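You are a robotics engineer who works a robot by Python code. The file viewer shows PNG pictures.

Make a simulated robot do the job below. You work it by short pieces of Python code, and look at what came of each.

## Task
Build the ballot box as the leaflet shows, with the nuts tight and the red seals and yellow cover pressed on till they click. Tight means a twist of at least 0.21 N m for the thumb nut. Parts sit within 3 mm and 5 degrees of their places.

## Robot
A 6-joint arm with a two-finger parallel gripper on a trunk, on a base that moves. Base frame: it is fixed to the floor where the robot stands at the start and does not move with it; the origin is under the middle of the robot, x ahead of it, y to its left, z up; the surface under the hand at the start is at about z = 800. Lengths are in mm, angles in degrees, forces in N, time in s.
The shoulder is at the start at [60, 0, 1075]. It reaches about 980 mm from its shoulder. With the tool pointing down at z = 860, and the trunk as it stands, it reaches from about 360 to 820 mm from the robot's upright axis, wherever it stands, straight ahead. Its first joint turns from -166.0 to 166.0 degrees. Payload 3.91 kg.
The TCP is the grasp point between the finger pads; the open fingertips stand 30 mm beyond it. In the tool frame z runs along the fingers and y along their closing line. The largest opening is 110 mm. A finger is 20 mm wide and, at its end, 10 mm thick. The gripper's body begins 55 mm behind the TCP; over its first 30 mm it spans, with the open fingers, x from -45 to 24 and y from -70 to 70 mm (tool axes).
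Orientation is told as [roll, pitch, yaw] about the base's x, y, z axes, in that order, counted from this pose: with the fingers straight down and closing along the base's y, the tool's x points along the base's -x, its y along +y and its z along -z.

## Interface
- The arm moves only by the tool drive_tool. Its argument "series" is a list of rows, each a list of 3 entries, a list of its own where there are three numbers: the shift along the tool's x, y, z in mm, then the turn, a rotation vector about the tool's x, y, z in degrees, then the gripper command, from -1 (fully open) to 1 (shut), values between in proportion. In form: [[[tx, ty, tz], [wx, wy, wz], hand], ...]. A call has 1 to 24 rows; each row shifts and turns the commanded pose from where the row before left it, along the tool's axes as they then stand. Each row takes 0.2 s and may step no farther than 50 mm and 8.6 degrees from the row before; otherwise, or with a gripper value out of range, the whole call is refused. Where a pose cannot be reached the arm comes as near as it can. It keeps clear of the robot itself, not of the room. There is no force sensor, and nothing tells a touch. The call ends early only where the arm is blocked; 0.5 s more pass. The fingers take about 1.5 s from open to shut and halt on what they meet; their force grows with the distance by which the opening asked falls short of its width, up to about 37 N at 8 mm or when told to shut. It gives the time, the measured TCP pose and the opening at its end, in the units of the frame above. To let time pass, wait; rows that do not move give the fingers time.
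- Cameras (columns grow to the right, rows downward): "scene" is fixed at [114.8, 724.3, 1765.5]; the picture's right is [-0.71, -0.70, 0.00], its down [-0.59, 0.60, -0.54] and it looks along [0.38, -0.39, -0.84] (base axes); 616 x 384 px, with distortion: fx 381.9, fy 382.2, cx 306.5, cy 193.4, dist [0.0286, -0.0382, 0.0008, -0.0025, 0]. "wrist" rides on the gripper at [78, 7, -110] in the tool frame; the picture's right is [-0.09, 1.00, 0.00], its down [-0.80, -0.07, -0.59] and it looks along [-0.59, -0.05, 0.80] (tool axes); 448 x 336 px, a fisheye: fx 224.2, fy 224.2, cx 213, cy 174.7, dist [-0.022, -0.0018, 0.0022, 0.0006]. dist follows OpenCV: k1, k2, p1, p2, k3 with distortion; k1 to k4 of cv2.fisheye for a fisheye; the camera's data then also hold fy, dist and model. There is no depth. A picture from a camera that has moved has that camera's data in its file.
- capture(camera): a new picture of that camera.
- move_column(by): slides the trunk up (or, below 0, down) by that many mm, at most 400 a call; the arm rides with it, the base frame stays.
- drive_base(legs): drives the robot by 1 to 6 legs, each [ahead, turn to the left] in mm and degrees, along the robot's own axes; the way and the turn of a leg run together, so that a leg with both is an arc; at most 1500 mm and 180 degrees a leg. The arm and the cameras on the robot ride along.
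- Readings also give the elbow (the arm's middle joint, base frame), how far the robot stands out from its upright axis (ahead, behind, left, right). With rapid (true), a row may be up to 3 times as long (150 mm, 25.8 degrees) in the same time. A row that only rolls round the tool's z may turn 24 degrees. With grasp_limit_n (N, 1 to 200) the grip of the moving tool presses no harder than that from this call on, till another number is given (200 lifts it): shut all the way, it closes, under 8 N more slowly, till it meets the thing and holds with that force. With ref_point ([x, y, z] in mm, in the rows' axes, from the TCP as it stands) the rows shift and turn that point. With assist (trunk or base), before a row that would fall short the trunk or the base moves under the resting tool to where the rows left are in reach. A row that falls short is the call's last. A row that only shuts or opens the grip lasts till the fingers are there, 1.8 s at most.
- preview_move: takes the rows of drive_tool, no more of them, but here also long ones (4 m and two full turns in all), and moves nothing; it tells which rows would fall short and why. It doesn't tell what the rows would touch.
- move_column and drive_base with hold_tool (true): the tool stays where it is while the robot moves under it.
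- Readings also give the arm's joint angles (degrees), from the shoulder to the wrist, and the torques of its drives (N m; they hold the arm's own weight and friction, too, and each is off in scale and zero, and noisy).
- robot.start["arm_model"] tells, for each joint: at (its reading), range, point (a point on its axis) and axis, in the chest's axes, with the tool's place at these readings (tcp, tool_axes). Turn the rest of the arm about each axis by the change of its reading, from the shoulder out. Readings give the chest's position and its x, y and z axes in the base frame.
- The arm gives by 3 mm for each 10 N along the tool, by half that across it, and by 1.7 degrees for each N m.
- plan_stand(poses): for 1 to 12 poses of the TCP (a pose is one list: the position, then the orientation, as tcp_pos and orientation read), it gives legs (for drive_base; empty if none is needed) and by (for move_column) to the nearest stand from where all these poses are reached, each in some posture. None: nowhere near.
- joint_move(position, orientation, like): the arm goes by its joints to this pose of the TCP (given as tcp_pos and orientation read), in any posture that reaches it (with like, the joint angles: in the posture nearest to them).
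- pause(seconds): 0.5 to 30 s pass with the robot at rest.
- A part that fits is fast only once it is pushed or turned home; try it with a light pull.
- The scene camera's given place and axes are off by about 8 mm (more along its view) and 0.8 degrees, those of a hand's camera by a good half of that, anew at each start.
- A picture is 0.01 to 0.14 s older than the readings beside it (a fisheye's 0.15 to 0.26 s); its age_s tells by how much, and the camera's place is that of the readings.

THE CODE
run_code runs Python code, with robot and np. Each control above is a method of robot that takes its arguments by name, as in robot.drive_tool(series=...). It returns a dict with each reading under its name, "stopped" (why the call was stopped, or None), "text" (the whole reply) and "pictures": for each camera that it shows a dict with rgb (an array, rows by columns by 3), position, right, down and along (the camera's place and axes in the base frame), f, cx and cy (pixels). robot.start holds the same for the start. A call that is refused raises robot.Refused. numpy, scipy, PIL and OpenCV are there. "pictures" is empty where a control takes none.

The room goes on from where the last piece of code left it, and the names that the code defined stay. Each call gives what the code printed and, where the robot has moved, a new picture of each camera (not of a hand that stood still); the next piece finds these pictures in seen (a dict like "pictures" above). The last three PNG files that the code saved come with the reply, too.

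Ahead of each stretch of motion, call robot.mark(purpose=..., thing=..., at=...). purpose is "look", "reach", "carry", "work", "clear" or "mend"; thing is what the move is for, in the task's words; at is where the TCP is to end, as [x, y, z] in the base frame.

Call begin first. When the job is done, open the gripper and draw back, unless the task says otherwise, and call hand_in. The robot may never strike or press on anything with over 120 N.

Request:
begin()

```text
The code runs in /workdir/runs/start0.
t: 0.0
tcp_pos: [429.1, -5.9, 1139.8]
orientation: [-0.1, 0.0, -0.1]
finger_gap: 109.8
joint angles: [0.9, -2.4, 0.0, 118.8, 0.0, 63.5, -0.9]
joint torques: [-0.18, -8.87, -0.4, -9.35, -0.04, 0.09, 0.05]
elbow: [82.5, -2.4, 1475.9]
trunk travel left (down, up): [-500.0, 110.0]
robot x, y, heading: [-0.2, -3.3, 0.2]
stands out: [474.0, 260.0, 263.0, 263.0]
chest position: [0.9, 0.0, 1075.4]
chest axes: [[1.0, 0.0, -0.0001], [0.0, 1.0, 0.0], [0.0001, 0.0, 1.0]]
at 0 s; pictures: scene, wrist
```

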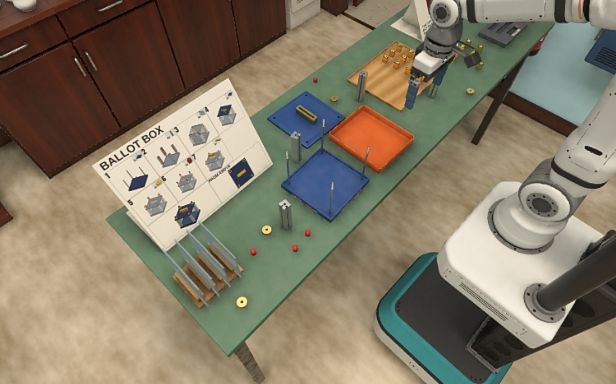

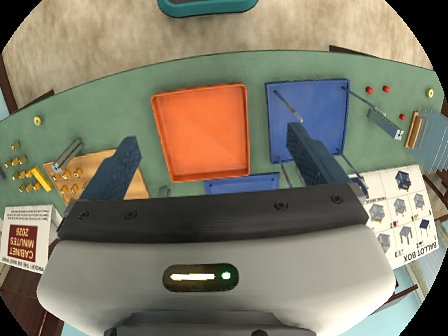

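```python
from PIL import Image
import cv2
print(robot.start.keys())
print(robot.start['arm_model'])
p=robot.start['pictures']
for k in p: print(k,{a:b for a,b in p[k].items() if a!='rgb'})
def crop(img,box,s,name):
    im=Image.fromarray(img).crop(box); im=im.resize((int(im.width*s),int(im.height*s)),Image.LANCZOS); im.save(name)
sc=p['scene']['rgb']
crop(sc,(85,70,285,260),6,'a.png')
crop(sc,(150,100,430,330),4.5,'b.png')
crop(sc,(290,0,550,180),5,'c.png')
```

```text
dict_keys(['stopped', 'text', 't', 'tcp_pos', 'orientation', 'finger_gap', 'joint angles', 'joint torques', 'elbow', 'trunk travel left (down, up)', 'robot x, y, heading', 'stands out', 'chest position', 'chest axes', 'pictures', 'arm_model'])
{'at': [0.85, -2.35, 0.0, 118.83, 0.0, 63.53, -0.85], 'range': [[-164.0, 164.0], [-84.0, 118.0], [0.0, 0.0], [2.0, 147.0], [-164.0, 164.0], [-115.0, 115.0], [-172.0, 172.0]], 'point': [[60.0, 0.0, -159.8], [59.9, 0.0, 0.2], [55.0, 0.0, 120.1], [81.3, -0.4, 401.4], [204.1, -2.2, 382.4], [429.3, -5.5, 270.3], [429.3, -5.5, 200.3]], 'axis': [[0.0001, 0.0, -1.0], [0.0149, 0.9999, 0.0], [0.0, 0.0, 0.0], [0.0149, 0.9999, 0.0], [0.895, -0.0133, -0.4458], [0.0148, 0.9999, -0.0001], [0.0, -0.0001, -1.0]], 'slides': [False, False, False, False, False, False, False], 'tcp': [429.3, -5.5, 65.3], 'tool_axes': [[-1.0, -0.0001, 0.0], [-0.0001, 1.0, -0.0001], [0.0, -0.0001, -1.0]]}
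scene {'position': array([ 114.8,  724.3, 1765.5]), 'right': array([-0.7128, -0.7014,  0.    ]), 'down': array([-0.5889,  0.5984, -0.5433]), 'along': array([ 0.3811, -0.3873, -0.8395]), 'f': 381.9, 'cx': 306.5, 'cy': 193.4, 'fy': 382.2, 'dist': array([ 0.0286, -0.0382,  0.0008, -0.0025,  0.    ]), 'model': 'radial', 'age_s': 0.038}
wrist {'position': array([3.5170e+02, 1.1000e+00, 1.2485e+03]), 'right': array([0.0876, 0.9961, 0.0019]), 'down': array([ 0.8004, -0.0715,  0.5951]), 'along': array([ 0.5929, -0.0506, -0.8037]), 'f': 224.2, 'cx': 213.0, 'cy': 174.7, 'fy': 224.2, 'dist': array([-0.022 , -0.0018,  0.0022,  0.0006]), 'model': 'fisheye', 'age_s': 0.175}
at 0 s; pictures: a.png, b.png, c.png
```

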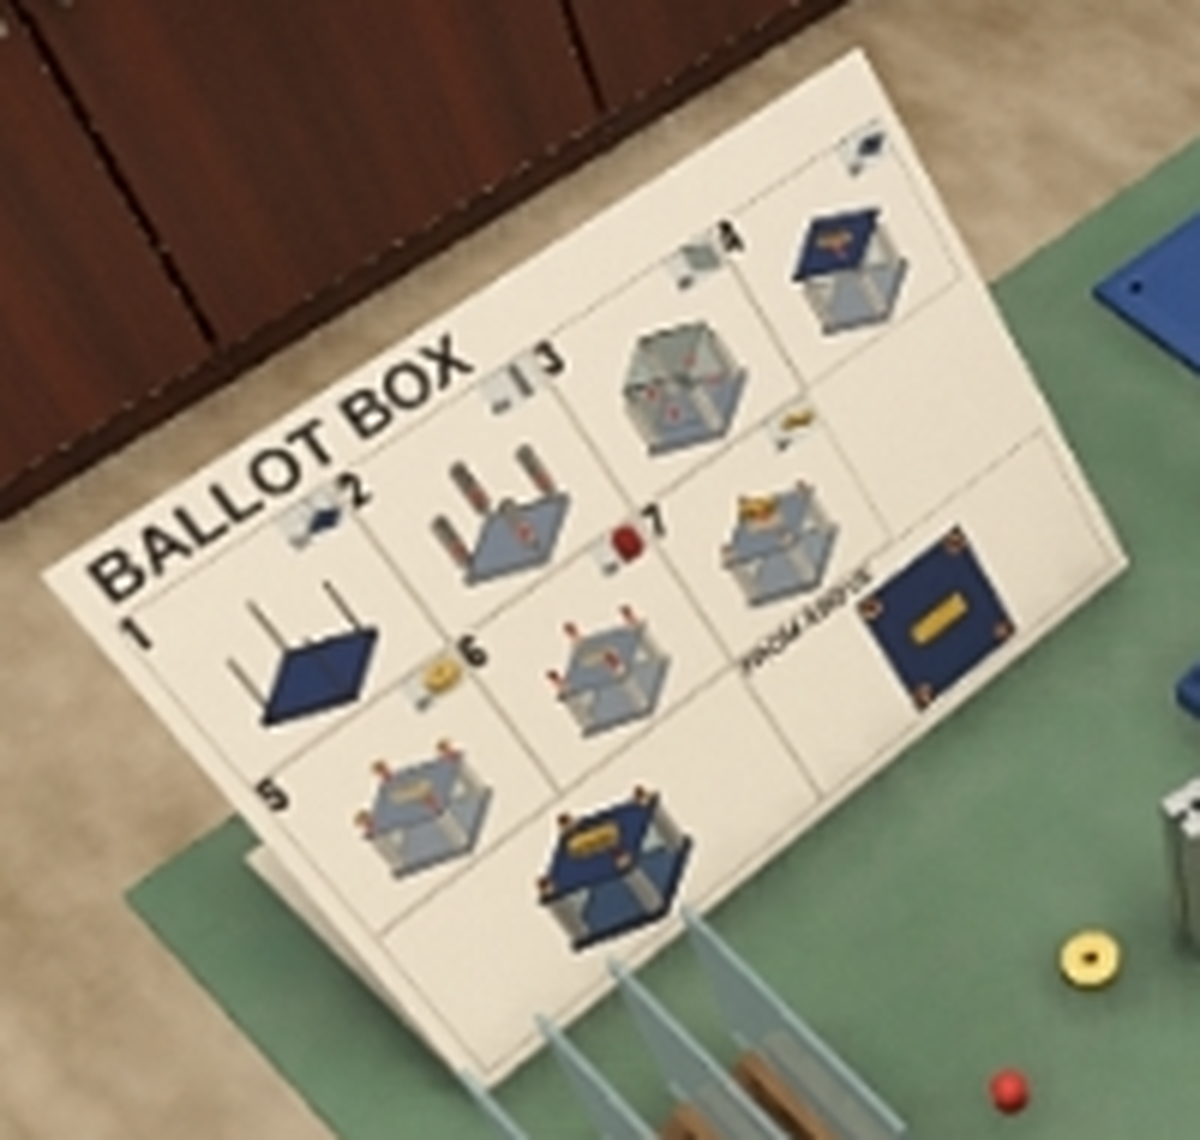

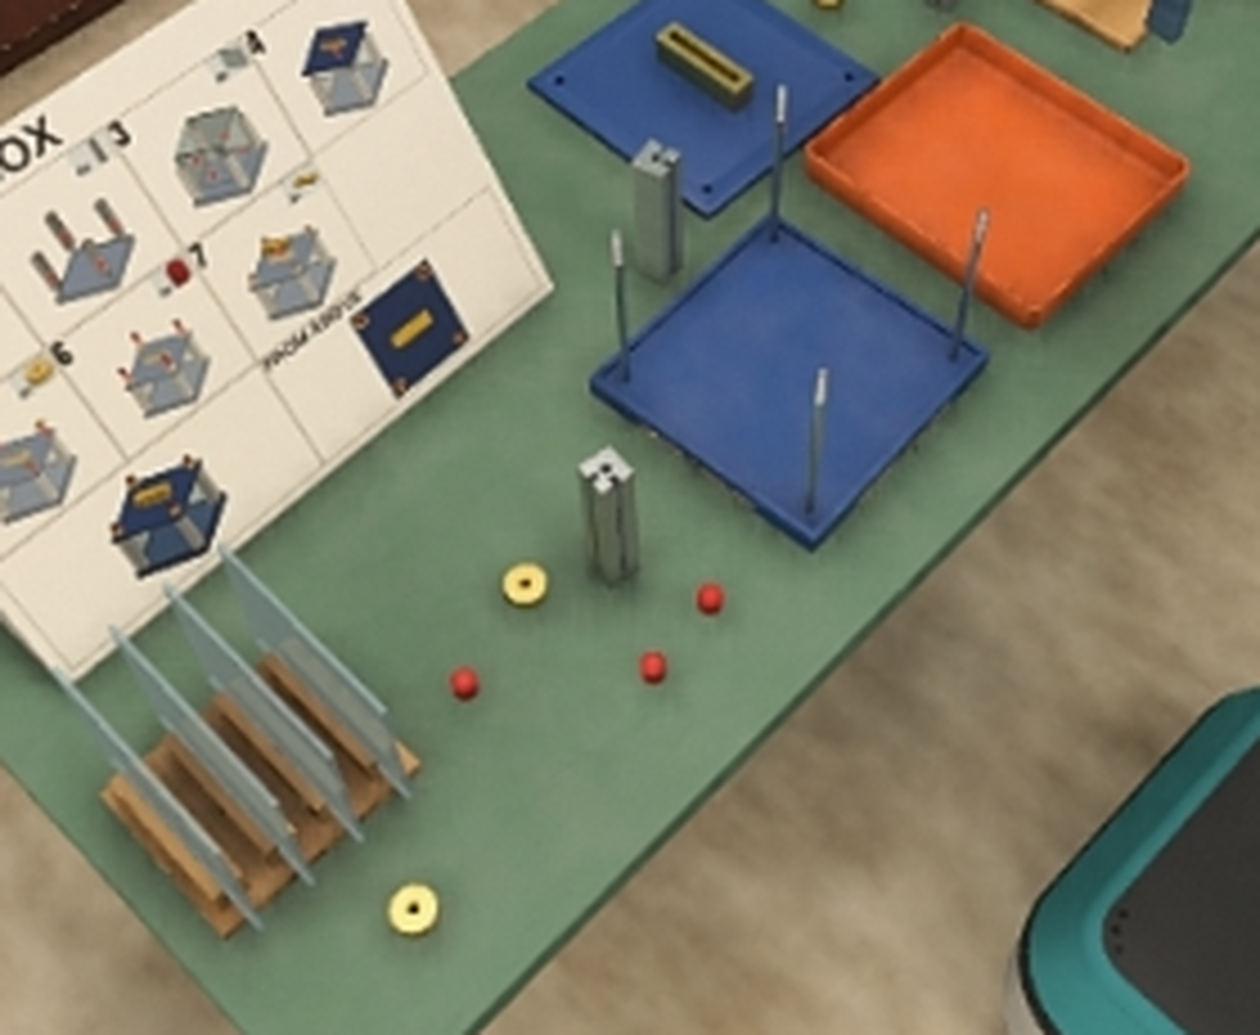

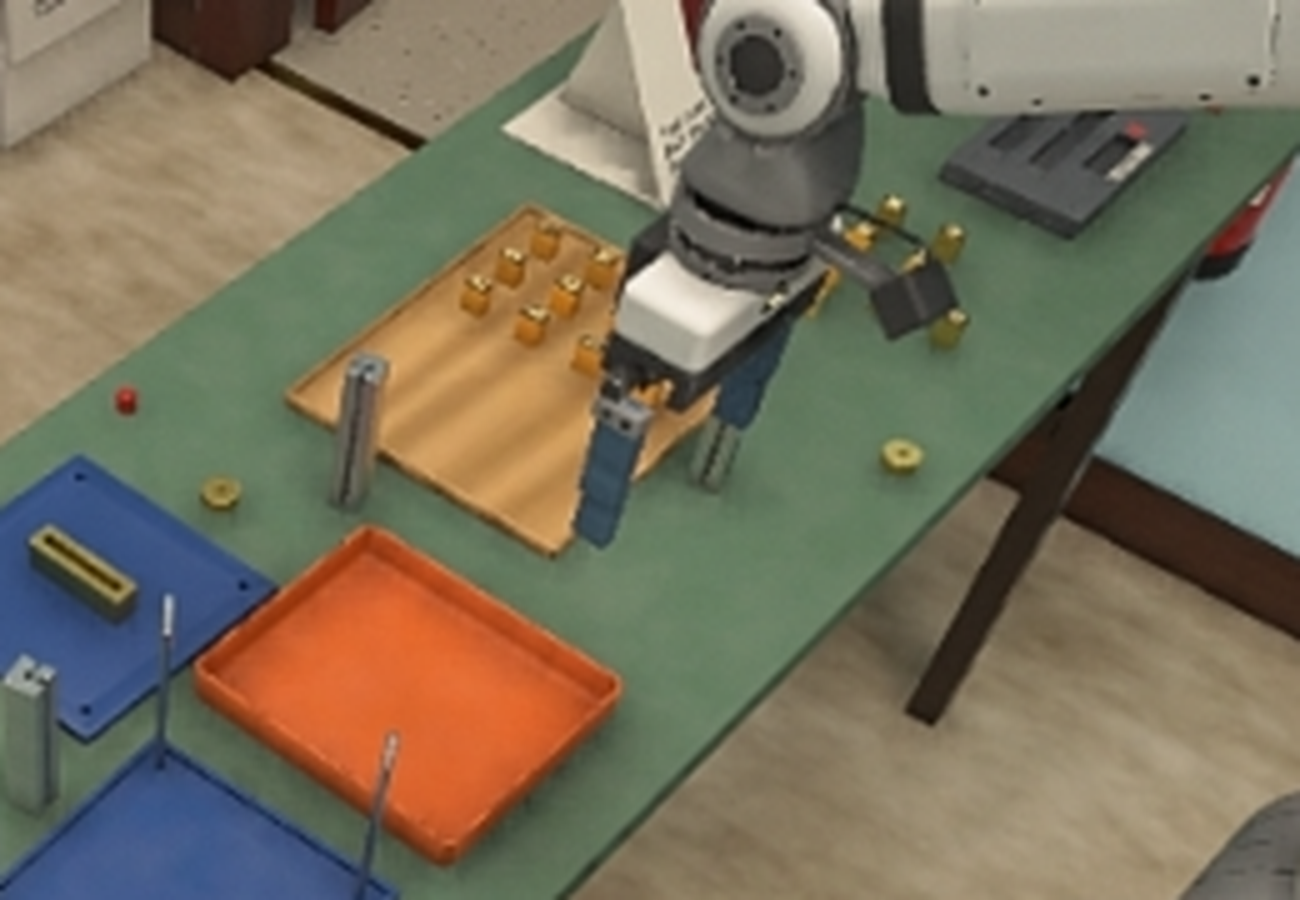

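```python
def grab(cam,n=6):
    ims=[];
    for i in range(n):
        r=robot.capture(camera=cam); q=r['pictures'][cam]; ims.append(q['rgb'].astype(float))
    q=dict(q); q['rgb']=np.clip(np.mean(ims,0)+.5,0,255).astype(np.uint8); q['fl']=np.mean(ims,0); q['r']={k:v for k,v in r.items() if k!='pictures'}
    return q
S0=grab('scene',12); W0=grab('wrist',12)
print(W0['r'])
crop(W0['rgb'],(0,60,224,280),5.5,'a.png')
crop(W0['rgb'],(224,60,448,280),5.5,'b.png')
crop(S0['rgb'],(85,70,285,260),6.5,'c.png')
```

```text
{'stopped': None, 'text': 'taken', 'taken': ''}
at 0 s; pictures: a.png, b.png, c.png
```

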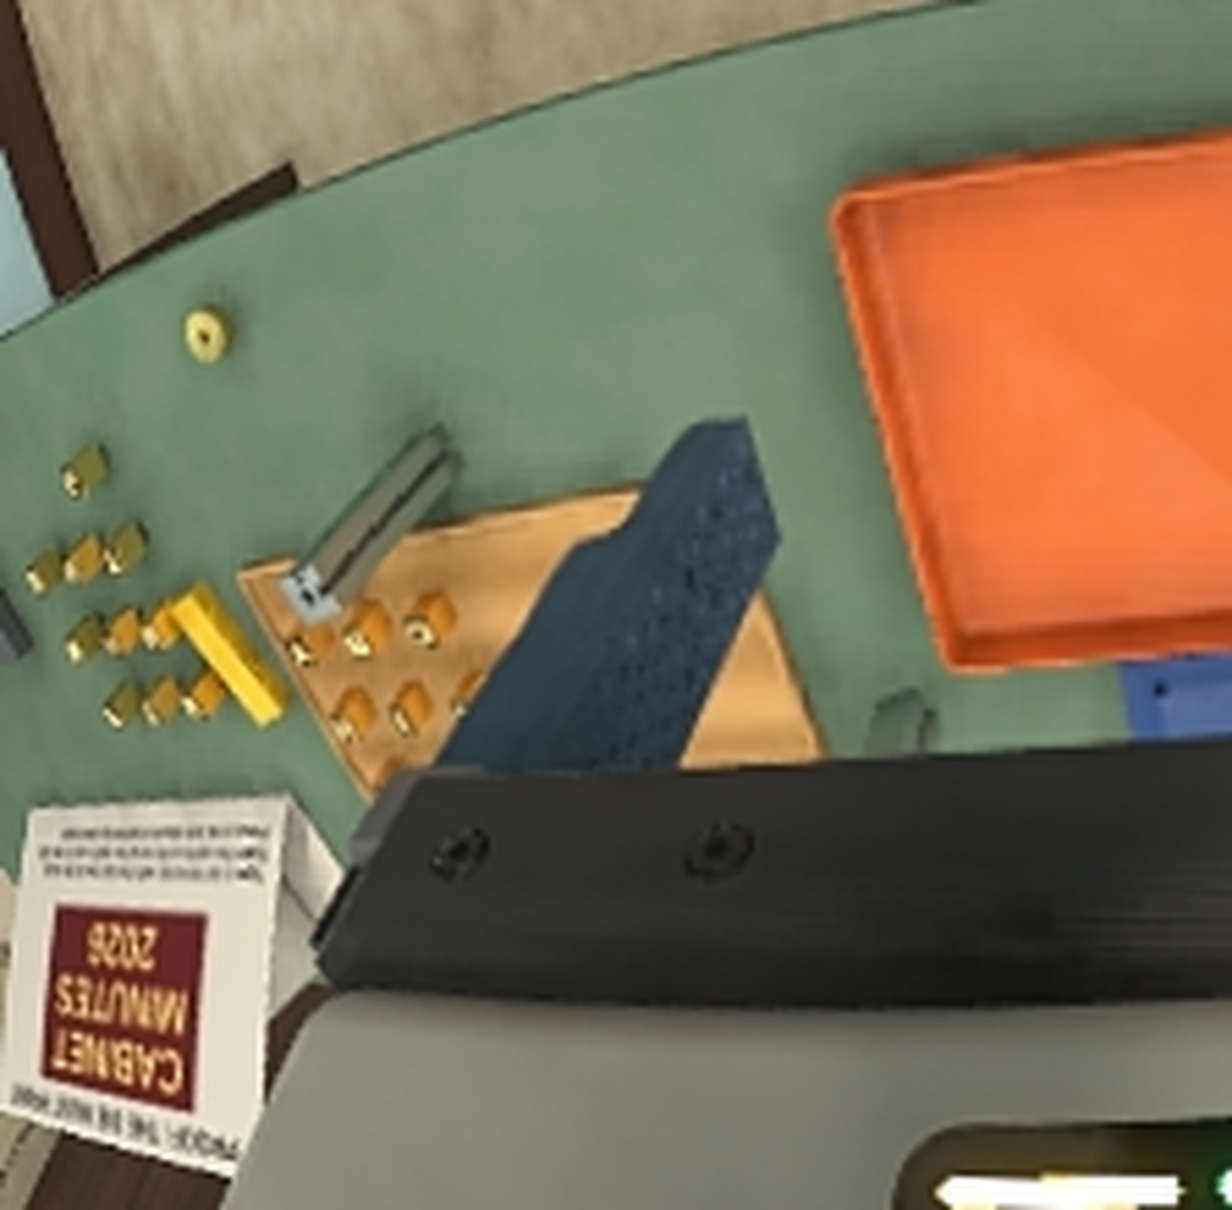

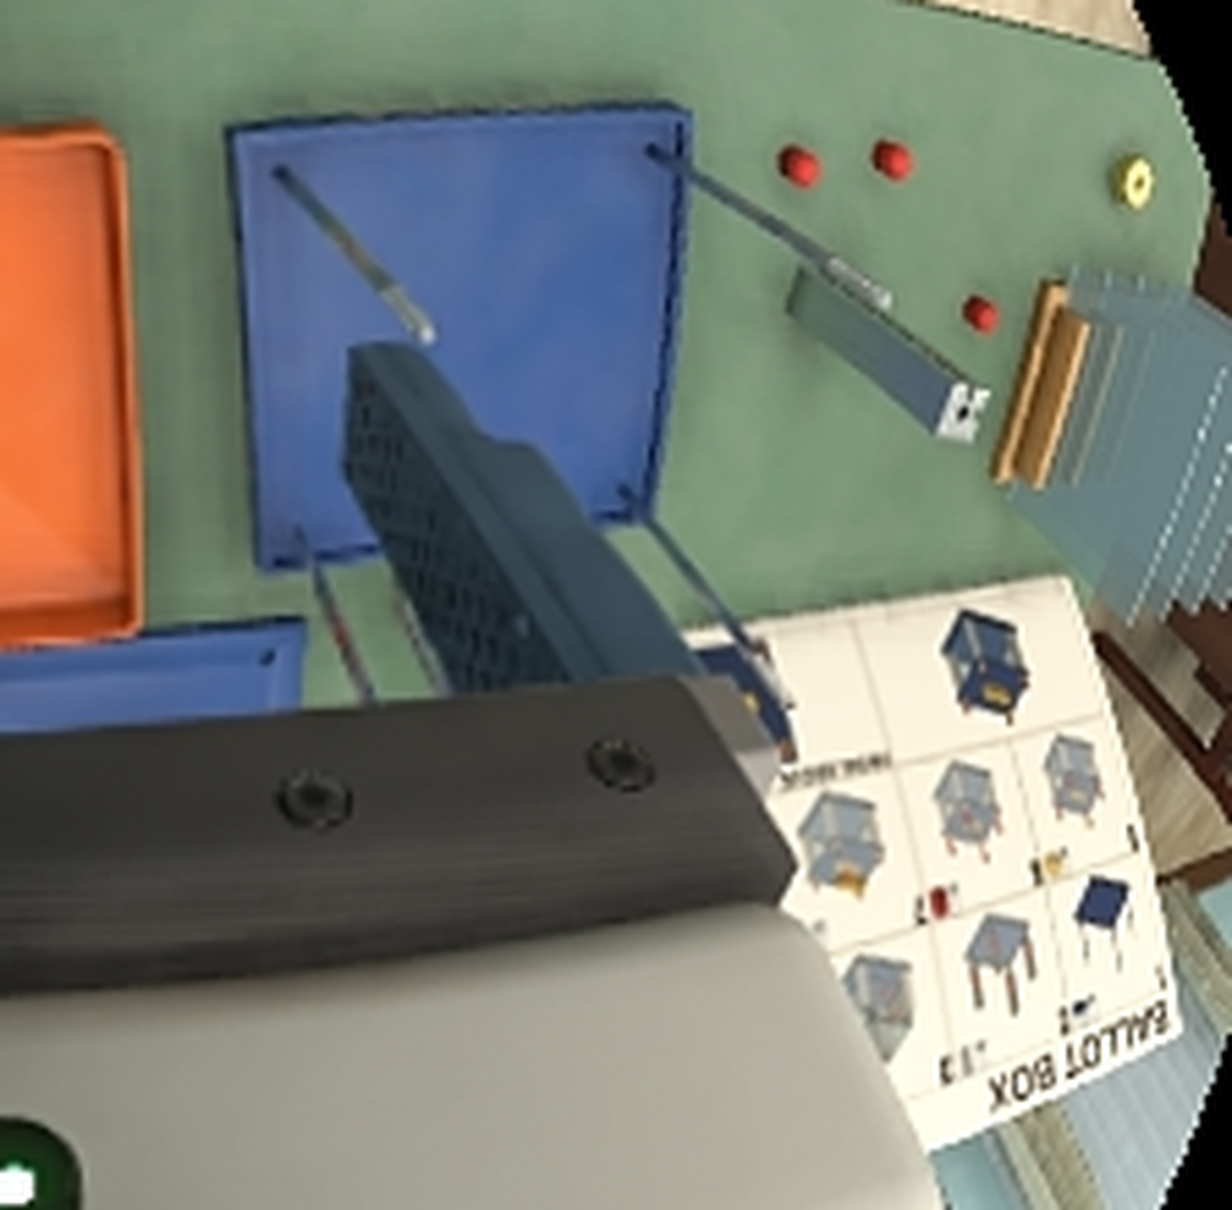

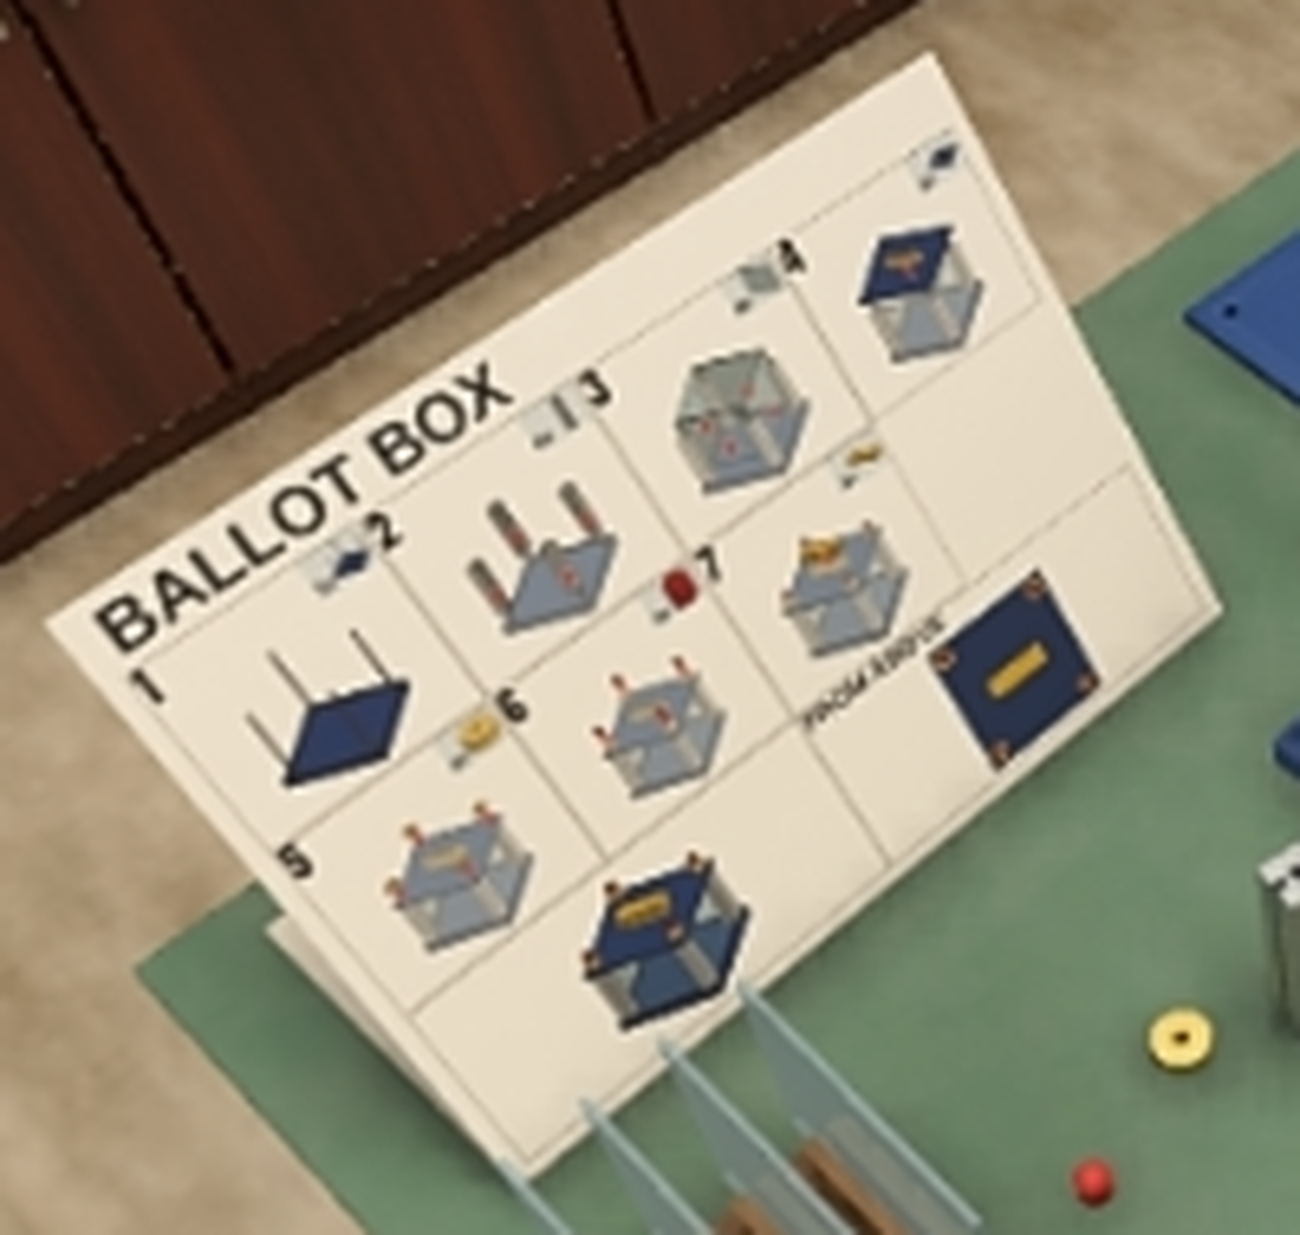

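```python
from scipy.spatial.transform import Rotation as Rot
from scipy.optimize import least_squares
np.set_printoptions(precision=2,suppress=True,linewidth=160)
R0=np.diag([-1.,1,-1])
def ori2R(o): return Rot.from_euler('xyz',o,degrees=True).as_matrix()@R0
def R2ori(R): return Rot.from_matrix(R@R0.T).as_euler('xyz',degrees=True)
def camR(c):
    M=np.array([c['right'],c['down'],c['along']],float).T
    u,s,vt=np.linalg.svd(M); return u@vt
def proj(c,P):
    P=np.atleast_2d(np.array(P,float)); X=(P-c['position'])@camR(c)
    d=c['dist']
    if c['model']=='fisheye':
        r=np.hypot(X[:,0],X[:,1])+1e-12; th=np.arctan2(r,X[:,2]); t2=th*th
        td=th*(1+d[0]*t2+d[1]*t2**2+d[2]*t2**3+d[3]*t2**4)
        x=X[:,0]/r*td; y=X[:,1]/r*td
    else:
        a=X[:,0]/X[:,2]; b=X[:,1]/X[:,2]; r2=a*a+b*b; k=1+d[0]*r2+d[1]*r2**2+d[4]*r2**3
        x=a*k+2*d[2]*a*b+d[3]*(r2+2*a*a); y=b*k+d[2]*(r2+2*b*b)+2*d[3]*a*b
    return np.stack([c['f']*x+c['cx'],c['fy']*y+c['cy']],1)
def ray(c,uv):
    uv=np.atleast_2d(np.array(uv,float)); x=(uv[:,0]-c['cx'])/c['f']; y=(uv[:,1]-c['cy'])/c['fy']; d=c['dist']
    if c['model']=='fisheye':
        td=np.hypot(x,y)+1e-12; th=td.copy()
        for i in range(20):
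            t2=th*th; th=td/(1+d[0]*t2+d[1]*t2**2+d[2]*t2**3+d[3]*t2**4)
        v=np.stack([x/td*np.sin(th),y/td*np.sin(th),np.cos(th)],1)
    else:
        a=x.copy();b=y.copy()
        for i in range(20):
            r2=a*a+b*b; k=1+d[0]*r2+d[1]*r2**2+d[4]*r2**3
            a,b=(x-2*d[2]*a*b-d[3]*(r2+2*a*a))/k,(y-d[2]*(r2+2*b*b)-2*d[3]*a*b)/k
        v=np.stack([a,b,np.ones_like(a)],1); v/=np.linalg.norm(v,axis=1)[:,None]
    return v@camR(c).T
def onz(c,uv,z):
    v=ray(c,uv); t=(z-c['position'][2])/v[:,2]; P=c['position']+v*t[:,None]
    return P[0] if len(P)==1 else P
def tri(obs):
    A=np.zeros((3,3));b=np.zeros(3)
    for c,uv in obs:
        v=ray(c,uv)[0]; M=np.eye(3)-np.outer(v,v); A+=M; b+=M@c['position']
    P=np.linalg.solve(A,b)
    return P,[np.round(proj(c,P)[0]-uv,2) for c,uv in obs]
# crop coordinate -> pixel
def cp(x,y,x0,y0,s): return np.array([x0+(x+.5)/s-.5,y0+(y+.5)/s-.5])
sb=lambda x,y:cp(x,y,150,100,4.5); sc_=lambda x,y:cp(x,y,290,0,5)
wa=lambda x,y:cp(x,y,0,60,5.5); wb=lambda x,y:cp(x,y,224,60,5.5)
pts={'rodNR_foot':(sb(955,357),wb(281,173)),'rodNL_foot':(sb(810,512),wb(653,150)),'rodFL_foot':(sb(627,380),wb(625,491)),'rodFR_foot':(sb(775,240),wb(299,532)),
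'rodNR_top':(sb(983,214),wb(426,333)),'rodNL_top':(sb(823,373),wb(886,299)),'rodFL_top':(sb(616,234),wb(789,703)),
'postA_top':(sb(605,468),wb(963,412)),'seal1':(sb(710,598),wb(799,166)),'seal2':(sb(653,667),wb(892,160)),'seal3':(sb(464,684),wb(981,314)),
'nut1':(sb(413,908),wb(1137,183)),'nut4':(sc_(902,453),wa(205,337)),'lidhole':(sb(707,189),wb(267,657)),'lidhole2':(sb(849,77),wa(1161,689))}
for k,(a,b) in pts.items():
    print(k,*tri([(S0,a),(W0,b)]),onz(S0,a,800),onz(W0,b,800))
```

```text
rodNR_foot [474.31 119.3  797.73] [array([-1.14, -1.  ]), array([-0.33, -2.17])] [468.52 121.16 800.  ] [478.52 119.48 800.  ]
rodNL_foot [459.73 281.67 801.64] [array([-0.93, -0.84]), array([-0.19, -1.58])] [456.46 281.08 800.  ] [463.88 283.71 800.  ]
rodFL_foot [618.38 293.35 805.97] [array([-1.04, -1.51]), array([ 0.04, -2.21])] [615.19 292.33 800.  ] [628.61 298.68 800.  ]
rodFR_foot [631.65 132.98 803.95] [array([-1.  , -1.61]), array([ 0.1 , -2.55])] [626.89 133.15 800.  ] [641.41 134.44 800.  ]
rodNR_top [474.99 121.09 952.75] [array([-1.27, -1.47]), array([-0.21, -3.57])] [535.76   9.61 800.  ] [547.52 184.39 800.  ]
rodNL_top [460.02 281.51 959.58] [array([-0.87, -0.94]), array([-0.09, -1.92])] [524.1  194.56 800.  ] [525.3  438.38 800.  ]
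rodFL_top [618.41 292.74 960.34] [array([-0.79, -1.56]), array([ 0.22, -2.29])] [712.21 209.48 800.  ] [776.63 458.1  800.  ]
postA_top [525.67 393.07 909.87] [array([-0.62, -0.78]), array([-0.01, -1.19])] [575.16 351.12 800.  ] [586.02 521.91 800.  ]
seal1 [463.37 368.84 794.9 ] [array([-0.6 , -0.56]), array([-0.1 , -0.93])] [459.1  370.78 800.  ] [464.46 365.47 800.  ]
seal2 [454.53 427.54 795.81] [array([-0.53, -0.49]), array([-0.08, -0.77])] [450.97 428.83 800.  ] [455.58 424.33 800.  ]
seal3 [527.85 516.56 797.9 ] [array([-0.46, -0.51]), array([-0.03, -0.66])] [524.92 517.12 800.  ] [529.03 515.02 800.  ]
nut1 [440.59 627.49 804.62] [array([-0.06, -0.06]), array([-0.  , -0.07])] [441.94 627.02 800.  ] [441.72 634.12 800.  ]
nut4 [ 505.65 -685.73  613.57] [array([-0.15,  0.02]), array([-0.12, -0.07])] [ 442.07 -458.02  800.  ] [ 460.74 -483.68  800.  ]
lidhole [706.48 126.1  794.03] [array([-0.89, -1.84]), array([ 0.27, -2.58])] [695.18 133.37 800.  ] [710.21 124.35 800.  ]
lidhole2 [709.28 -34.18 793.58] [array([-0.87, -2.26]), array([ 0.5 , -3.18])] [696.05 -23.32 800.  ] [714.54 -35.95 800.  ]
at 0 s; pictures: none, as the robot has not moved
```

```python
st=robot.start
Rt=ori2R(st['orientation']); pt=np.array(st['tcp_pos'])
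print((W0['position']-pt)@Rt, (Rt.T@camR(W0)).T)
for P,uv in [((10,-54.9,30),wa(745,416)),((-10,-54.9,30),wa(779,540)),((10,54.9,30),wb(350,349)),((-10,54.9,30),wb(345,467))]:
    print(P,proj(W0,pt+Rt@np.array(P)),uv)
for k,uv,z in [('postB top',sb(657,157),905),('postB foot',sb(660,270),795),('postC top',sc_(367,367),905),('postC foot',sc_(350,497),795),('postD foot',sc_(710,480),795),
  ('nut2',sb(525,583),805),('nut3',sc_(221,490),805),('nut4',sc_(902,453),805),('seal4',sc_(126,400),805),('chute a',sb(668,35),830),('chute b',sb(742,80),830),
  ('pane1 top far',sb(222,548),910),('pane1 top near',sb(385,712),910),('pane1 bot near',sb(408,795),800),('pane4 top far',sb(55,668),910),('pane4 bot near',sb(260,928),800),
  ('table edge',sb(470,1033),795),('table edge',sb(1258,235),795),('leaf',sb(551,288),795),('leaf',sb(75,680),795),('leaftop',cp(45,622,85,70,6.5),1050),('leaftop',cp(932,52,85,70,6.5),1050)]:
    print(k,onz(S0,uv,z))
for k,uv,z in [('postD top',wa(312,592),905),('postD foot',wa(440,450),795),('cover',wa(188,597),815),('cover',wa(265,718),815),('nut4',wa(205,337),805)]:
    print(k,onz(W0,uv,z))
crop(S0['rgb'],(150,205,270,325),9,'a.png')
crop(S0['rgb'],(260,110,320,240),9,'b.png')
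crop(S0['rgb'],(260,60,380,160),9,'c.png')
```

```text
[  77.41    6.68 -108.71] [[-0.09  1.   -0.  ]
 [-0.8  -0.07 -0.59]
 [-0.59 -0.05  0.8 ]]
(10, -54.9, 30) [[135.73 141.38]] [135.05 135.23]
(-10, -54.9, 30) [[142.39 164.09]] [141.23 157.77]
(10, 54.9, 30) [[288.69 129.3 ]] [287.23 123.05]
(-10, 54.9, 30) [[286.45 153.38]] [286.32 144.5 ]
postB top [674.99 201.17 905.  ]
postB foot [669.25 207.59 795.  ]
postC top [ 707.9  -150.01  905.  ]
postC foot [ 702.61 -145.92  795.  ]
postD foot [ 527.83 -342.06  795.  ]
nut2 [547.41 446.38 805.  ]
nut3 [766.84 -77.68 805.  ]
nut4 [ 440.38 -451.9   805.  ]
seal4 [880.58 -98.19 805.  ]
chute a [804.81  63.91 830.  ]
chute b [732.65  58.06 830.  ]
pane1 top far [638.35 581.27 910.  ]
pane1 top near [495.99 580.76 910.  ]
pane1 bot near [495.07 586.22 800.  ]
pane4 top far [642.63 688.49 910.  ]
pane4 bot near [494.41 693.92 800.  ]
table edge [368.91 648.93 795.  ]
table edge [ 383.64 -118.32  795.  ]
leaf [712.73 273.03 795.  ]
leaf [698.16 679.74 795.  ]
leaftop [ 850.05  688.61 1050.  ]
leaftop [ 861.36  274.59 1050.  ]
postD top [ 552.74 -371.04  905.  ]
postD foot [ 548.84 -361.8   795.  ]
cover [ 597.47 -572.92  815.  ]
cover [ 685.82 -562.36  815.  ]
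nut4 [ 459.52 -478.27  805.  ]
at 0 s; pictures: a.png, b.png, c.png
```

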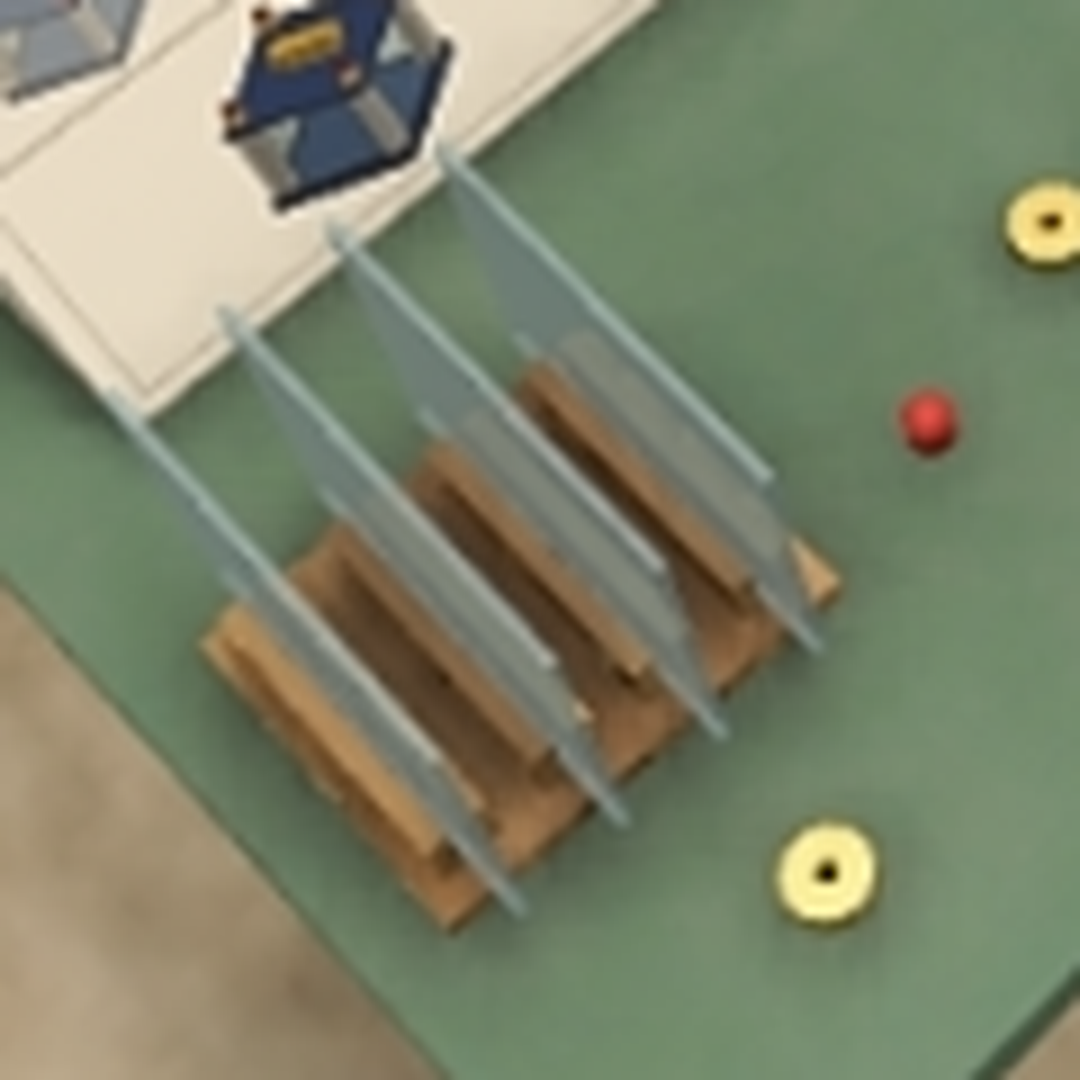

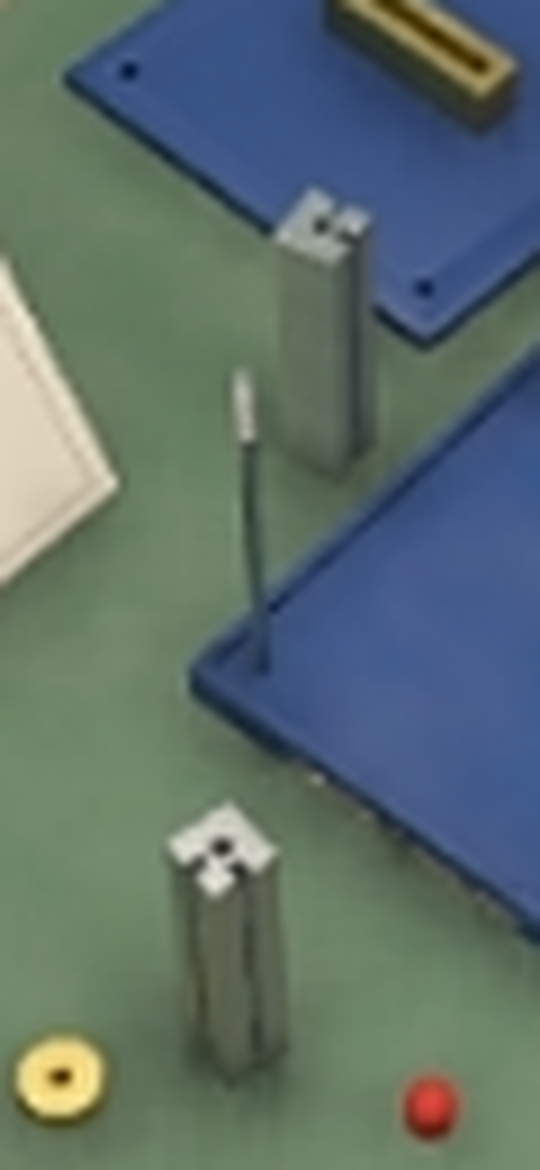

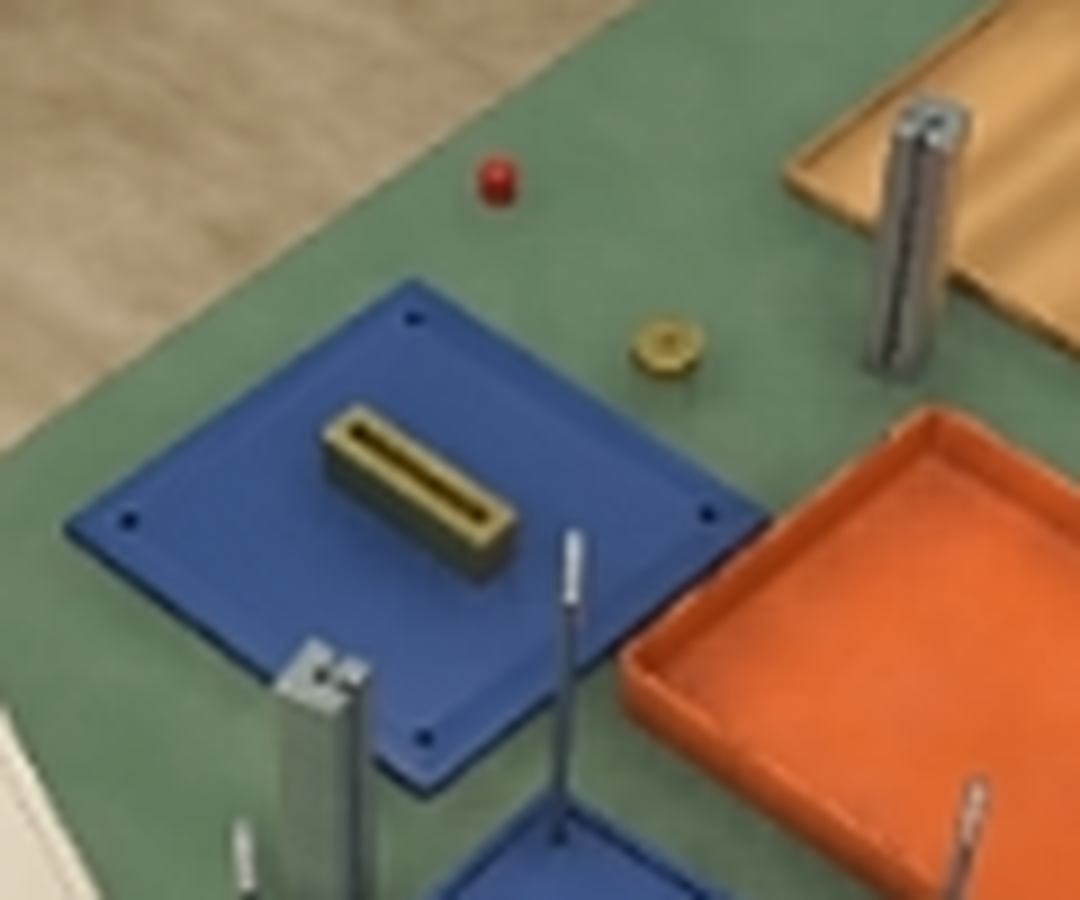

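```python
import pickle
CMD={'p':np.array(st['tcp_pos'],float),'R':ori2R(st['orientation']),'g':-1.0}
LAST={'r':st}
def g_of(gap): return float(np.clip(1-2*gap/110.,-1,1))
def Ryaw(y): return ori2R([0,0,y])
def mkrows(wps,v=42.,w=7.5,blend=40.,acc=14.,vend=None):
    """wps: list of (pos, R or yaw or None, gap or None). Rounded corners, ramped speed."""
    P=[CMD['p'].copy()];Rs=[CMD['R'].copy()];G=[CMD['g']]
    for q in wps:
        P.append(np.array(q[0],float)); r=q[1] if len(q)>1 else None
        Rs.append(Rs[-1] if r is None else (Ryaw(r) if np.isscalar(r) else r))
        G.append(G[-1] if len(q)<3 or q[2] is None else g_of(q[2]))
    n=len(P)-1
    rv=[Rot.from_matrix(Rs[i].T@Rs[i+1]).as_rotvec() for i in range(n)]
    L=[max(np.linalg.norm(P[i+1]-P[i]),np.degrees(np.linalg.norm(rv[i]))*v/w,1e-3) for i in range(n)]
    cs=np.r_[0,np.cumsum(L)]
    def seg(s):
        i=min(max(np.searchsorted(cs,s,side='right')-1,0),n-1); return i,(s-cs[i])/L[i]
    def lin(s):
        i,u=seg(s); return P[i]+(P[i+1]-P[i])*u
    def pos(s):
        for k in range(1,n):
            b=min(blend,L[k-1]/2,L[k]/2)
            if b>0 and abs(s-cs[k])<b:
                u=(s-cs[k]+b)/(2*b); return (1-u)**2*lin(cs[k]-b)+2*u*(1-u)*P[k]+u*u*lin(cs[k]+b)
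        return lin(s)
    T=cs[-1]; N=1
    while True:
        k=np.arange(N); sp=np.minimum(v,np.minimum(acc*(k+1),acc*(N-k)))
        if sp.sum()>=T-1e-9: break
        N+=1
    ss=np.cumsum(sp)*T/sp.sum(); poses=[]
    for s in ss:
        i,u=seg(min(s,T)); poses.append((pos(min(s,T)),Rs[i]@Rot.from_rotvec(rv[i]*u).as_matrix(),G[i]+(G[i+1]-G[i])*u))
    return poses
def torows(poses):
    p,R=CMD['p'],CMD['R'];rows=[]
    for q,Q,g in poses:
        rows.append([[float(a) for a in R.T@(q-p)],[float(a) for a in np.degrees(Rot.from_matrix(R.T@Q).as_rotvec())],float(np.clip(g,-1,1))]); p,R=q,Q
    return rows
LOG=[]
def show(r):
    e=np.array(r['tcp_pos'])-CMD['p']; eo=np.degrees(Rot.from_matrix(ori2R(r['orientation'])@CMD['R'].T).as_rotvec())
    print('t',r['t'],'tcp',r['tcp_pos'],r['orientation'],'gap',r['finger_gap'],'err',e,eo,'stop',r['stopped'],'\n   q',r['joint angles'],'tq',r['joint torques'])
def run(poses,**kw):
    while poses:
        ch=poses[:24];poses=poses[24:]
        r=robot.drive_tool(series=torows(ch),**kw); LAST['r']=r
        CMD['p'],CMD['R'],CMD['g']=ch[-1][0].copy(),ch[-1][1].copy(),ch[-1][2]
        LOG.append(({k:v for k,v in r.items() if k!='pictures'},dict(CMD)))
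        if r['stopped']:
            print('STOPPED',r['text']); show(r); raise RuntimeError('stopped')
    show(r); return r
def go(wps,kw={},**k): return run(mkrows(wps,**k),**kw)
def prev(wps,**k):
    ps=mkrows(wps,**k); 
    if len(ps)>24: ps=ps[1::2]+[ps[-1]]
    print(robot.preview_move(series=torows(ps))['text'])
V={}
def look(name,n=5):
    c=grab('wrist',n); r=LAST['r']; c['tp']=np.array(r['tcp_pos']); c['tR']=ori2R(r['orientation']); c['gap']=r['finger_gap']; c['cmd']=dict(CMD); V[name]=c
    print(name,'cam in tool',(c['position']-c['tp'])@c['tR'])
    return c
W0['tp']=pt;W0['tR']=Rt;W0['gap']=109.8;W0['cmd']=dict(CMD);V['w0']=W0
robot.mark(purpose='reach',thing='corner post',at=[526,393,905])
r=go([((475,200,1060),0,70)])
print(r['text'])
c=look('w1'); crop(c['rgb'],(100,20,340,220),5.5,'a.png')
```

```text
t 2.5 tcp [474.0, 200.3, 1058.3] [-0.1, 0.0, -0.1] gap 69.9 err [-1.   0.3 -1.7] [-0.1  0.  -0.1] stop None 
   q [-25.9, 14.9, 0.0, 111.3, -0.1, 53.8, 26.0] tq [0.38, -14.9, -0.36, -8.52, 0.09, 0.1, -0.01]
t: 2.5
tcp_pos: [474.0, 200.3, 1058.3]
orientation: [-0.1, 0.0, -0.1]
finger_gap: 69.9
joint angles: [-25.9, 14.9, 0.0, 111.3, -0.1, 53.8, 26.0]
joint torques: [0.38, -14.9, -0.36, -8.52, 0.09, 0.1, -0.01]
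elbow: [181.6, 59.4, 1451.3]
joints allow a turn about the tool's z of: [140.0, -190.0]
trunk travel left (down, up): [-500.0, 110.0]
robot x, y, heading: [-0.2, -3.3, 0.2]
stands out: [531.0, 260.0, 263.0, 263.0]
chest position: [0.9, -0.1, 1075.4]
chest axes: [[1.0, 0.0, 0.0], [0.0, 1.0, 0.0001], [0.0, -0.0001, 1.0]]
w1 cam in tool [  76.41    7.48 -109.51]
at 2 s; pictures: scene, wrist, a.png
```

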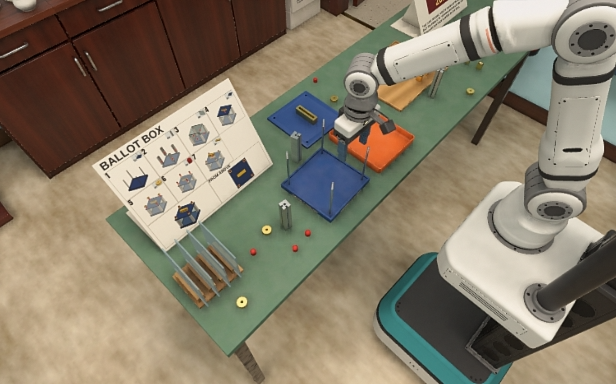

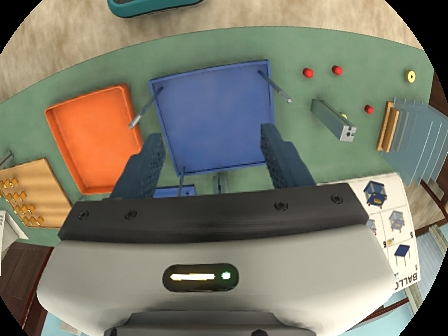

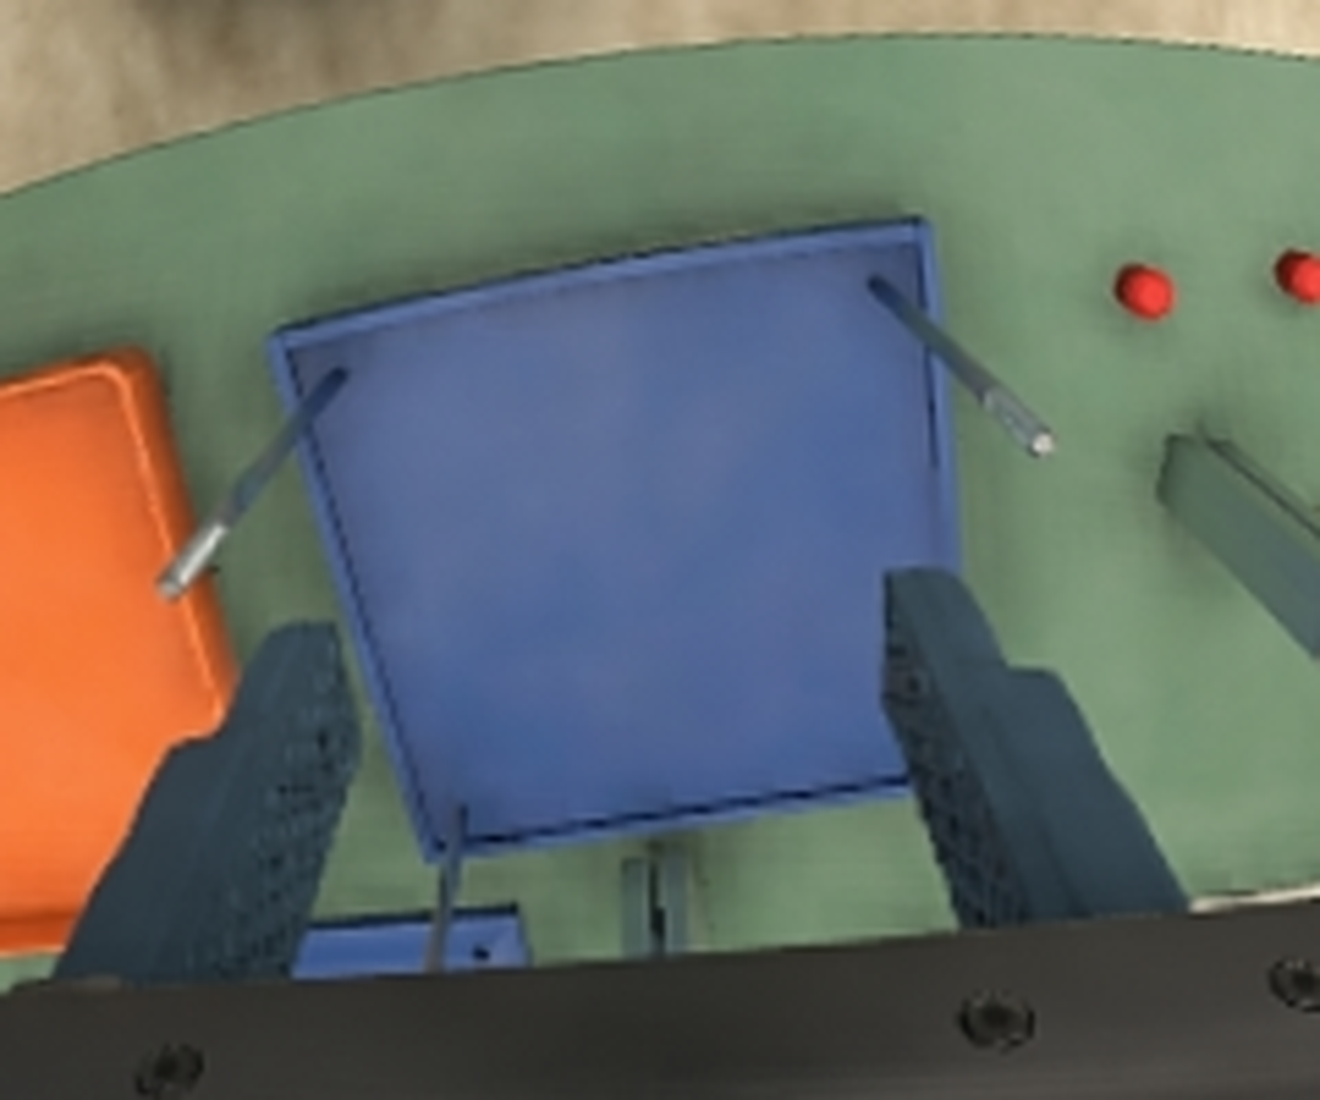

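```python
print(r['pictures'].keys())
for c_ in [r['pictures'].get('wrist'),seen['wrist'],V['w1'],robot.capture(camera='wrist')['pictures']['wrist']]:
    if c_: print(c_['position'],c_['right']*100,c_['down']*100,c_['along']*100,c_['age_s'])
print(robot.preview_move(series=[[[0,0,0],[0,0,0],0]]))
crop(V['w1']['rgb'],(290,50,448,190),8,'a.png')
S1=grab('scene',8); crop(S1['rgb'],(400,20,520,120),10,'b.png')
```

```text
dict_keys([])
[ 397.6  208.1 1167.8] [ 8.94 99.6  -0.14] [80.16 -7.11 59.36] [ 59.12  -5.42 -80.48] 0.182
[ 397.6  208.1 1167.8] [ 8.94 99.6  -0.14] [80.16 -7.11 59.36] [ 59.12  -5.42 -80.48] 0.182
[ 397.6  208.1 1167.8] [ 8.94 99.6  -0.14] [80.16 -7.11 59.36] [ 59.12  -5.42 -80.48] 0.182
{'stopped': None, 'text': 'every row is in reach', 'every row is in reach': '', 'pictures': {}}
at 2 s; pictures: scene, wrist, a.png, b.png
```

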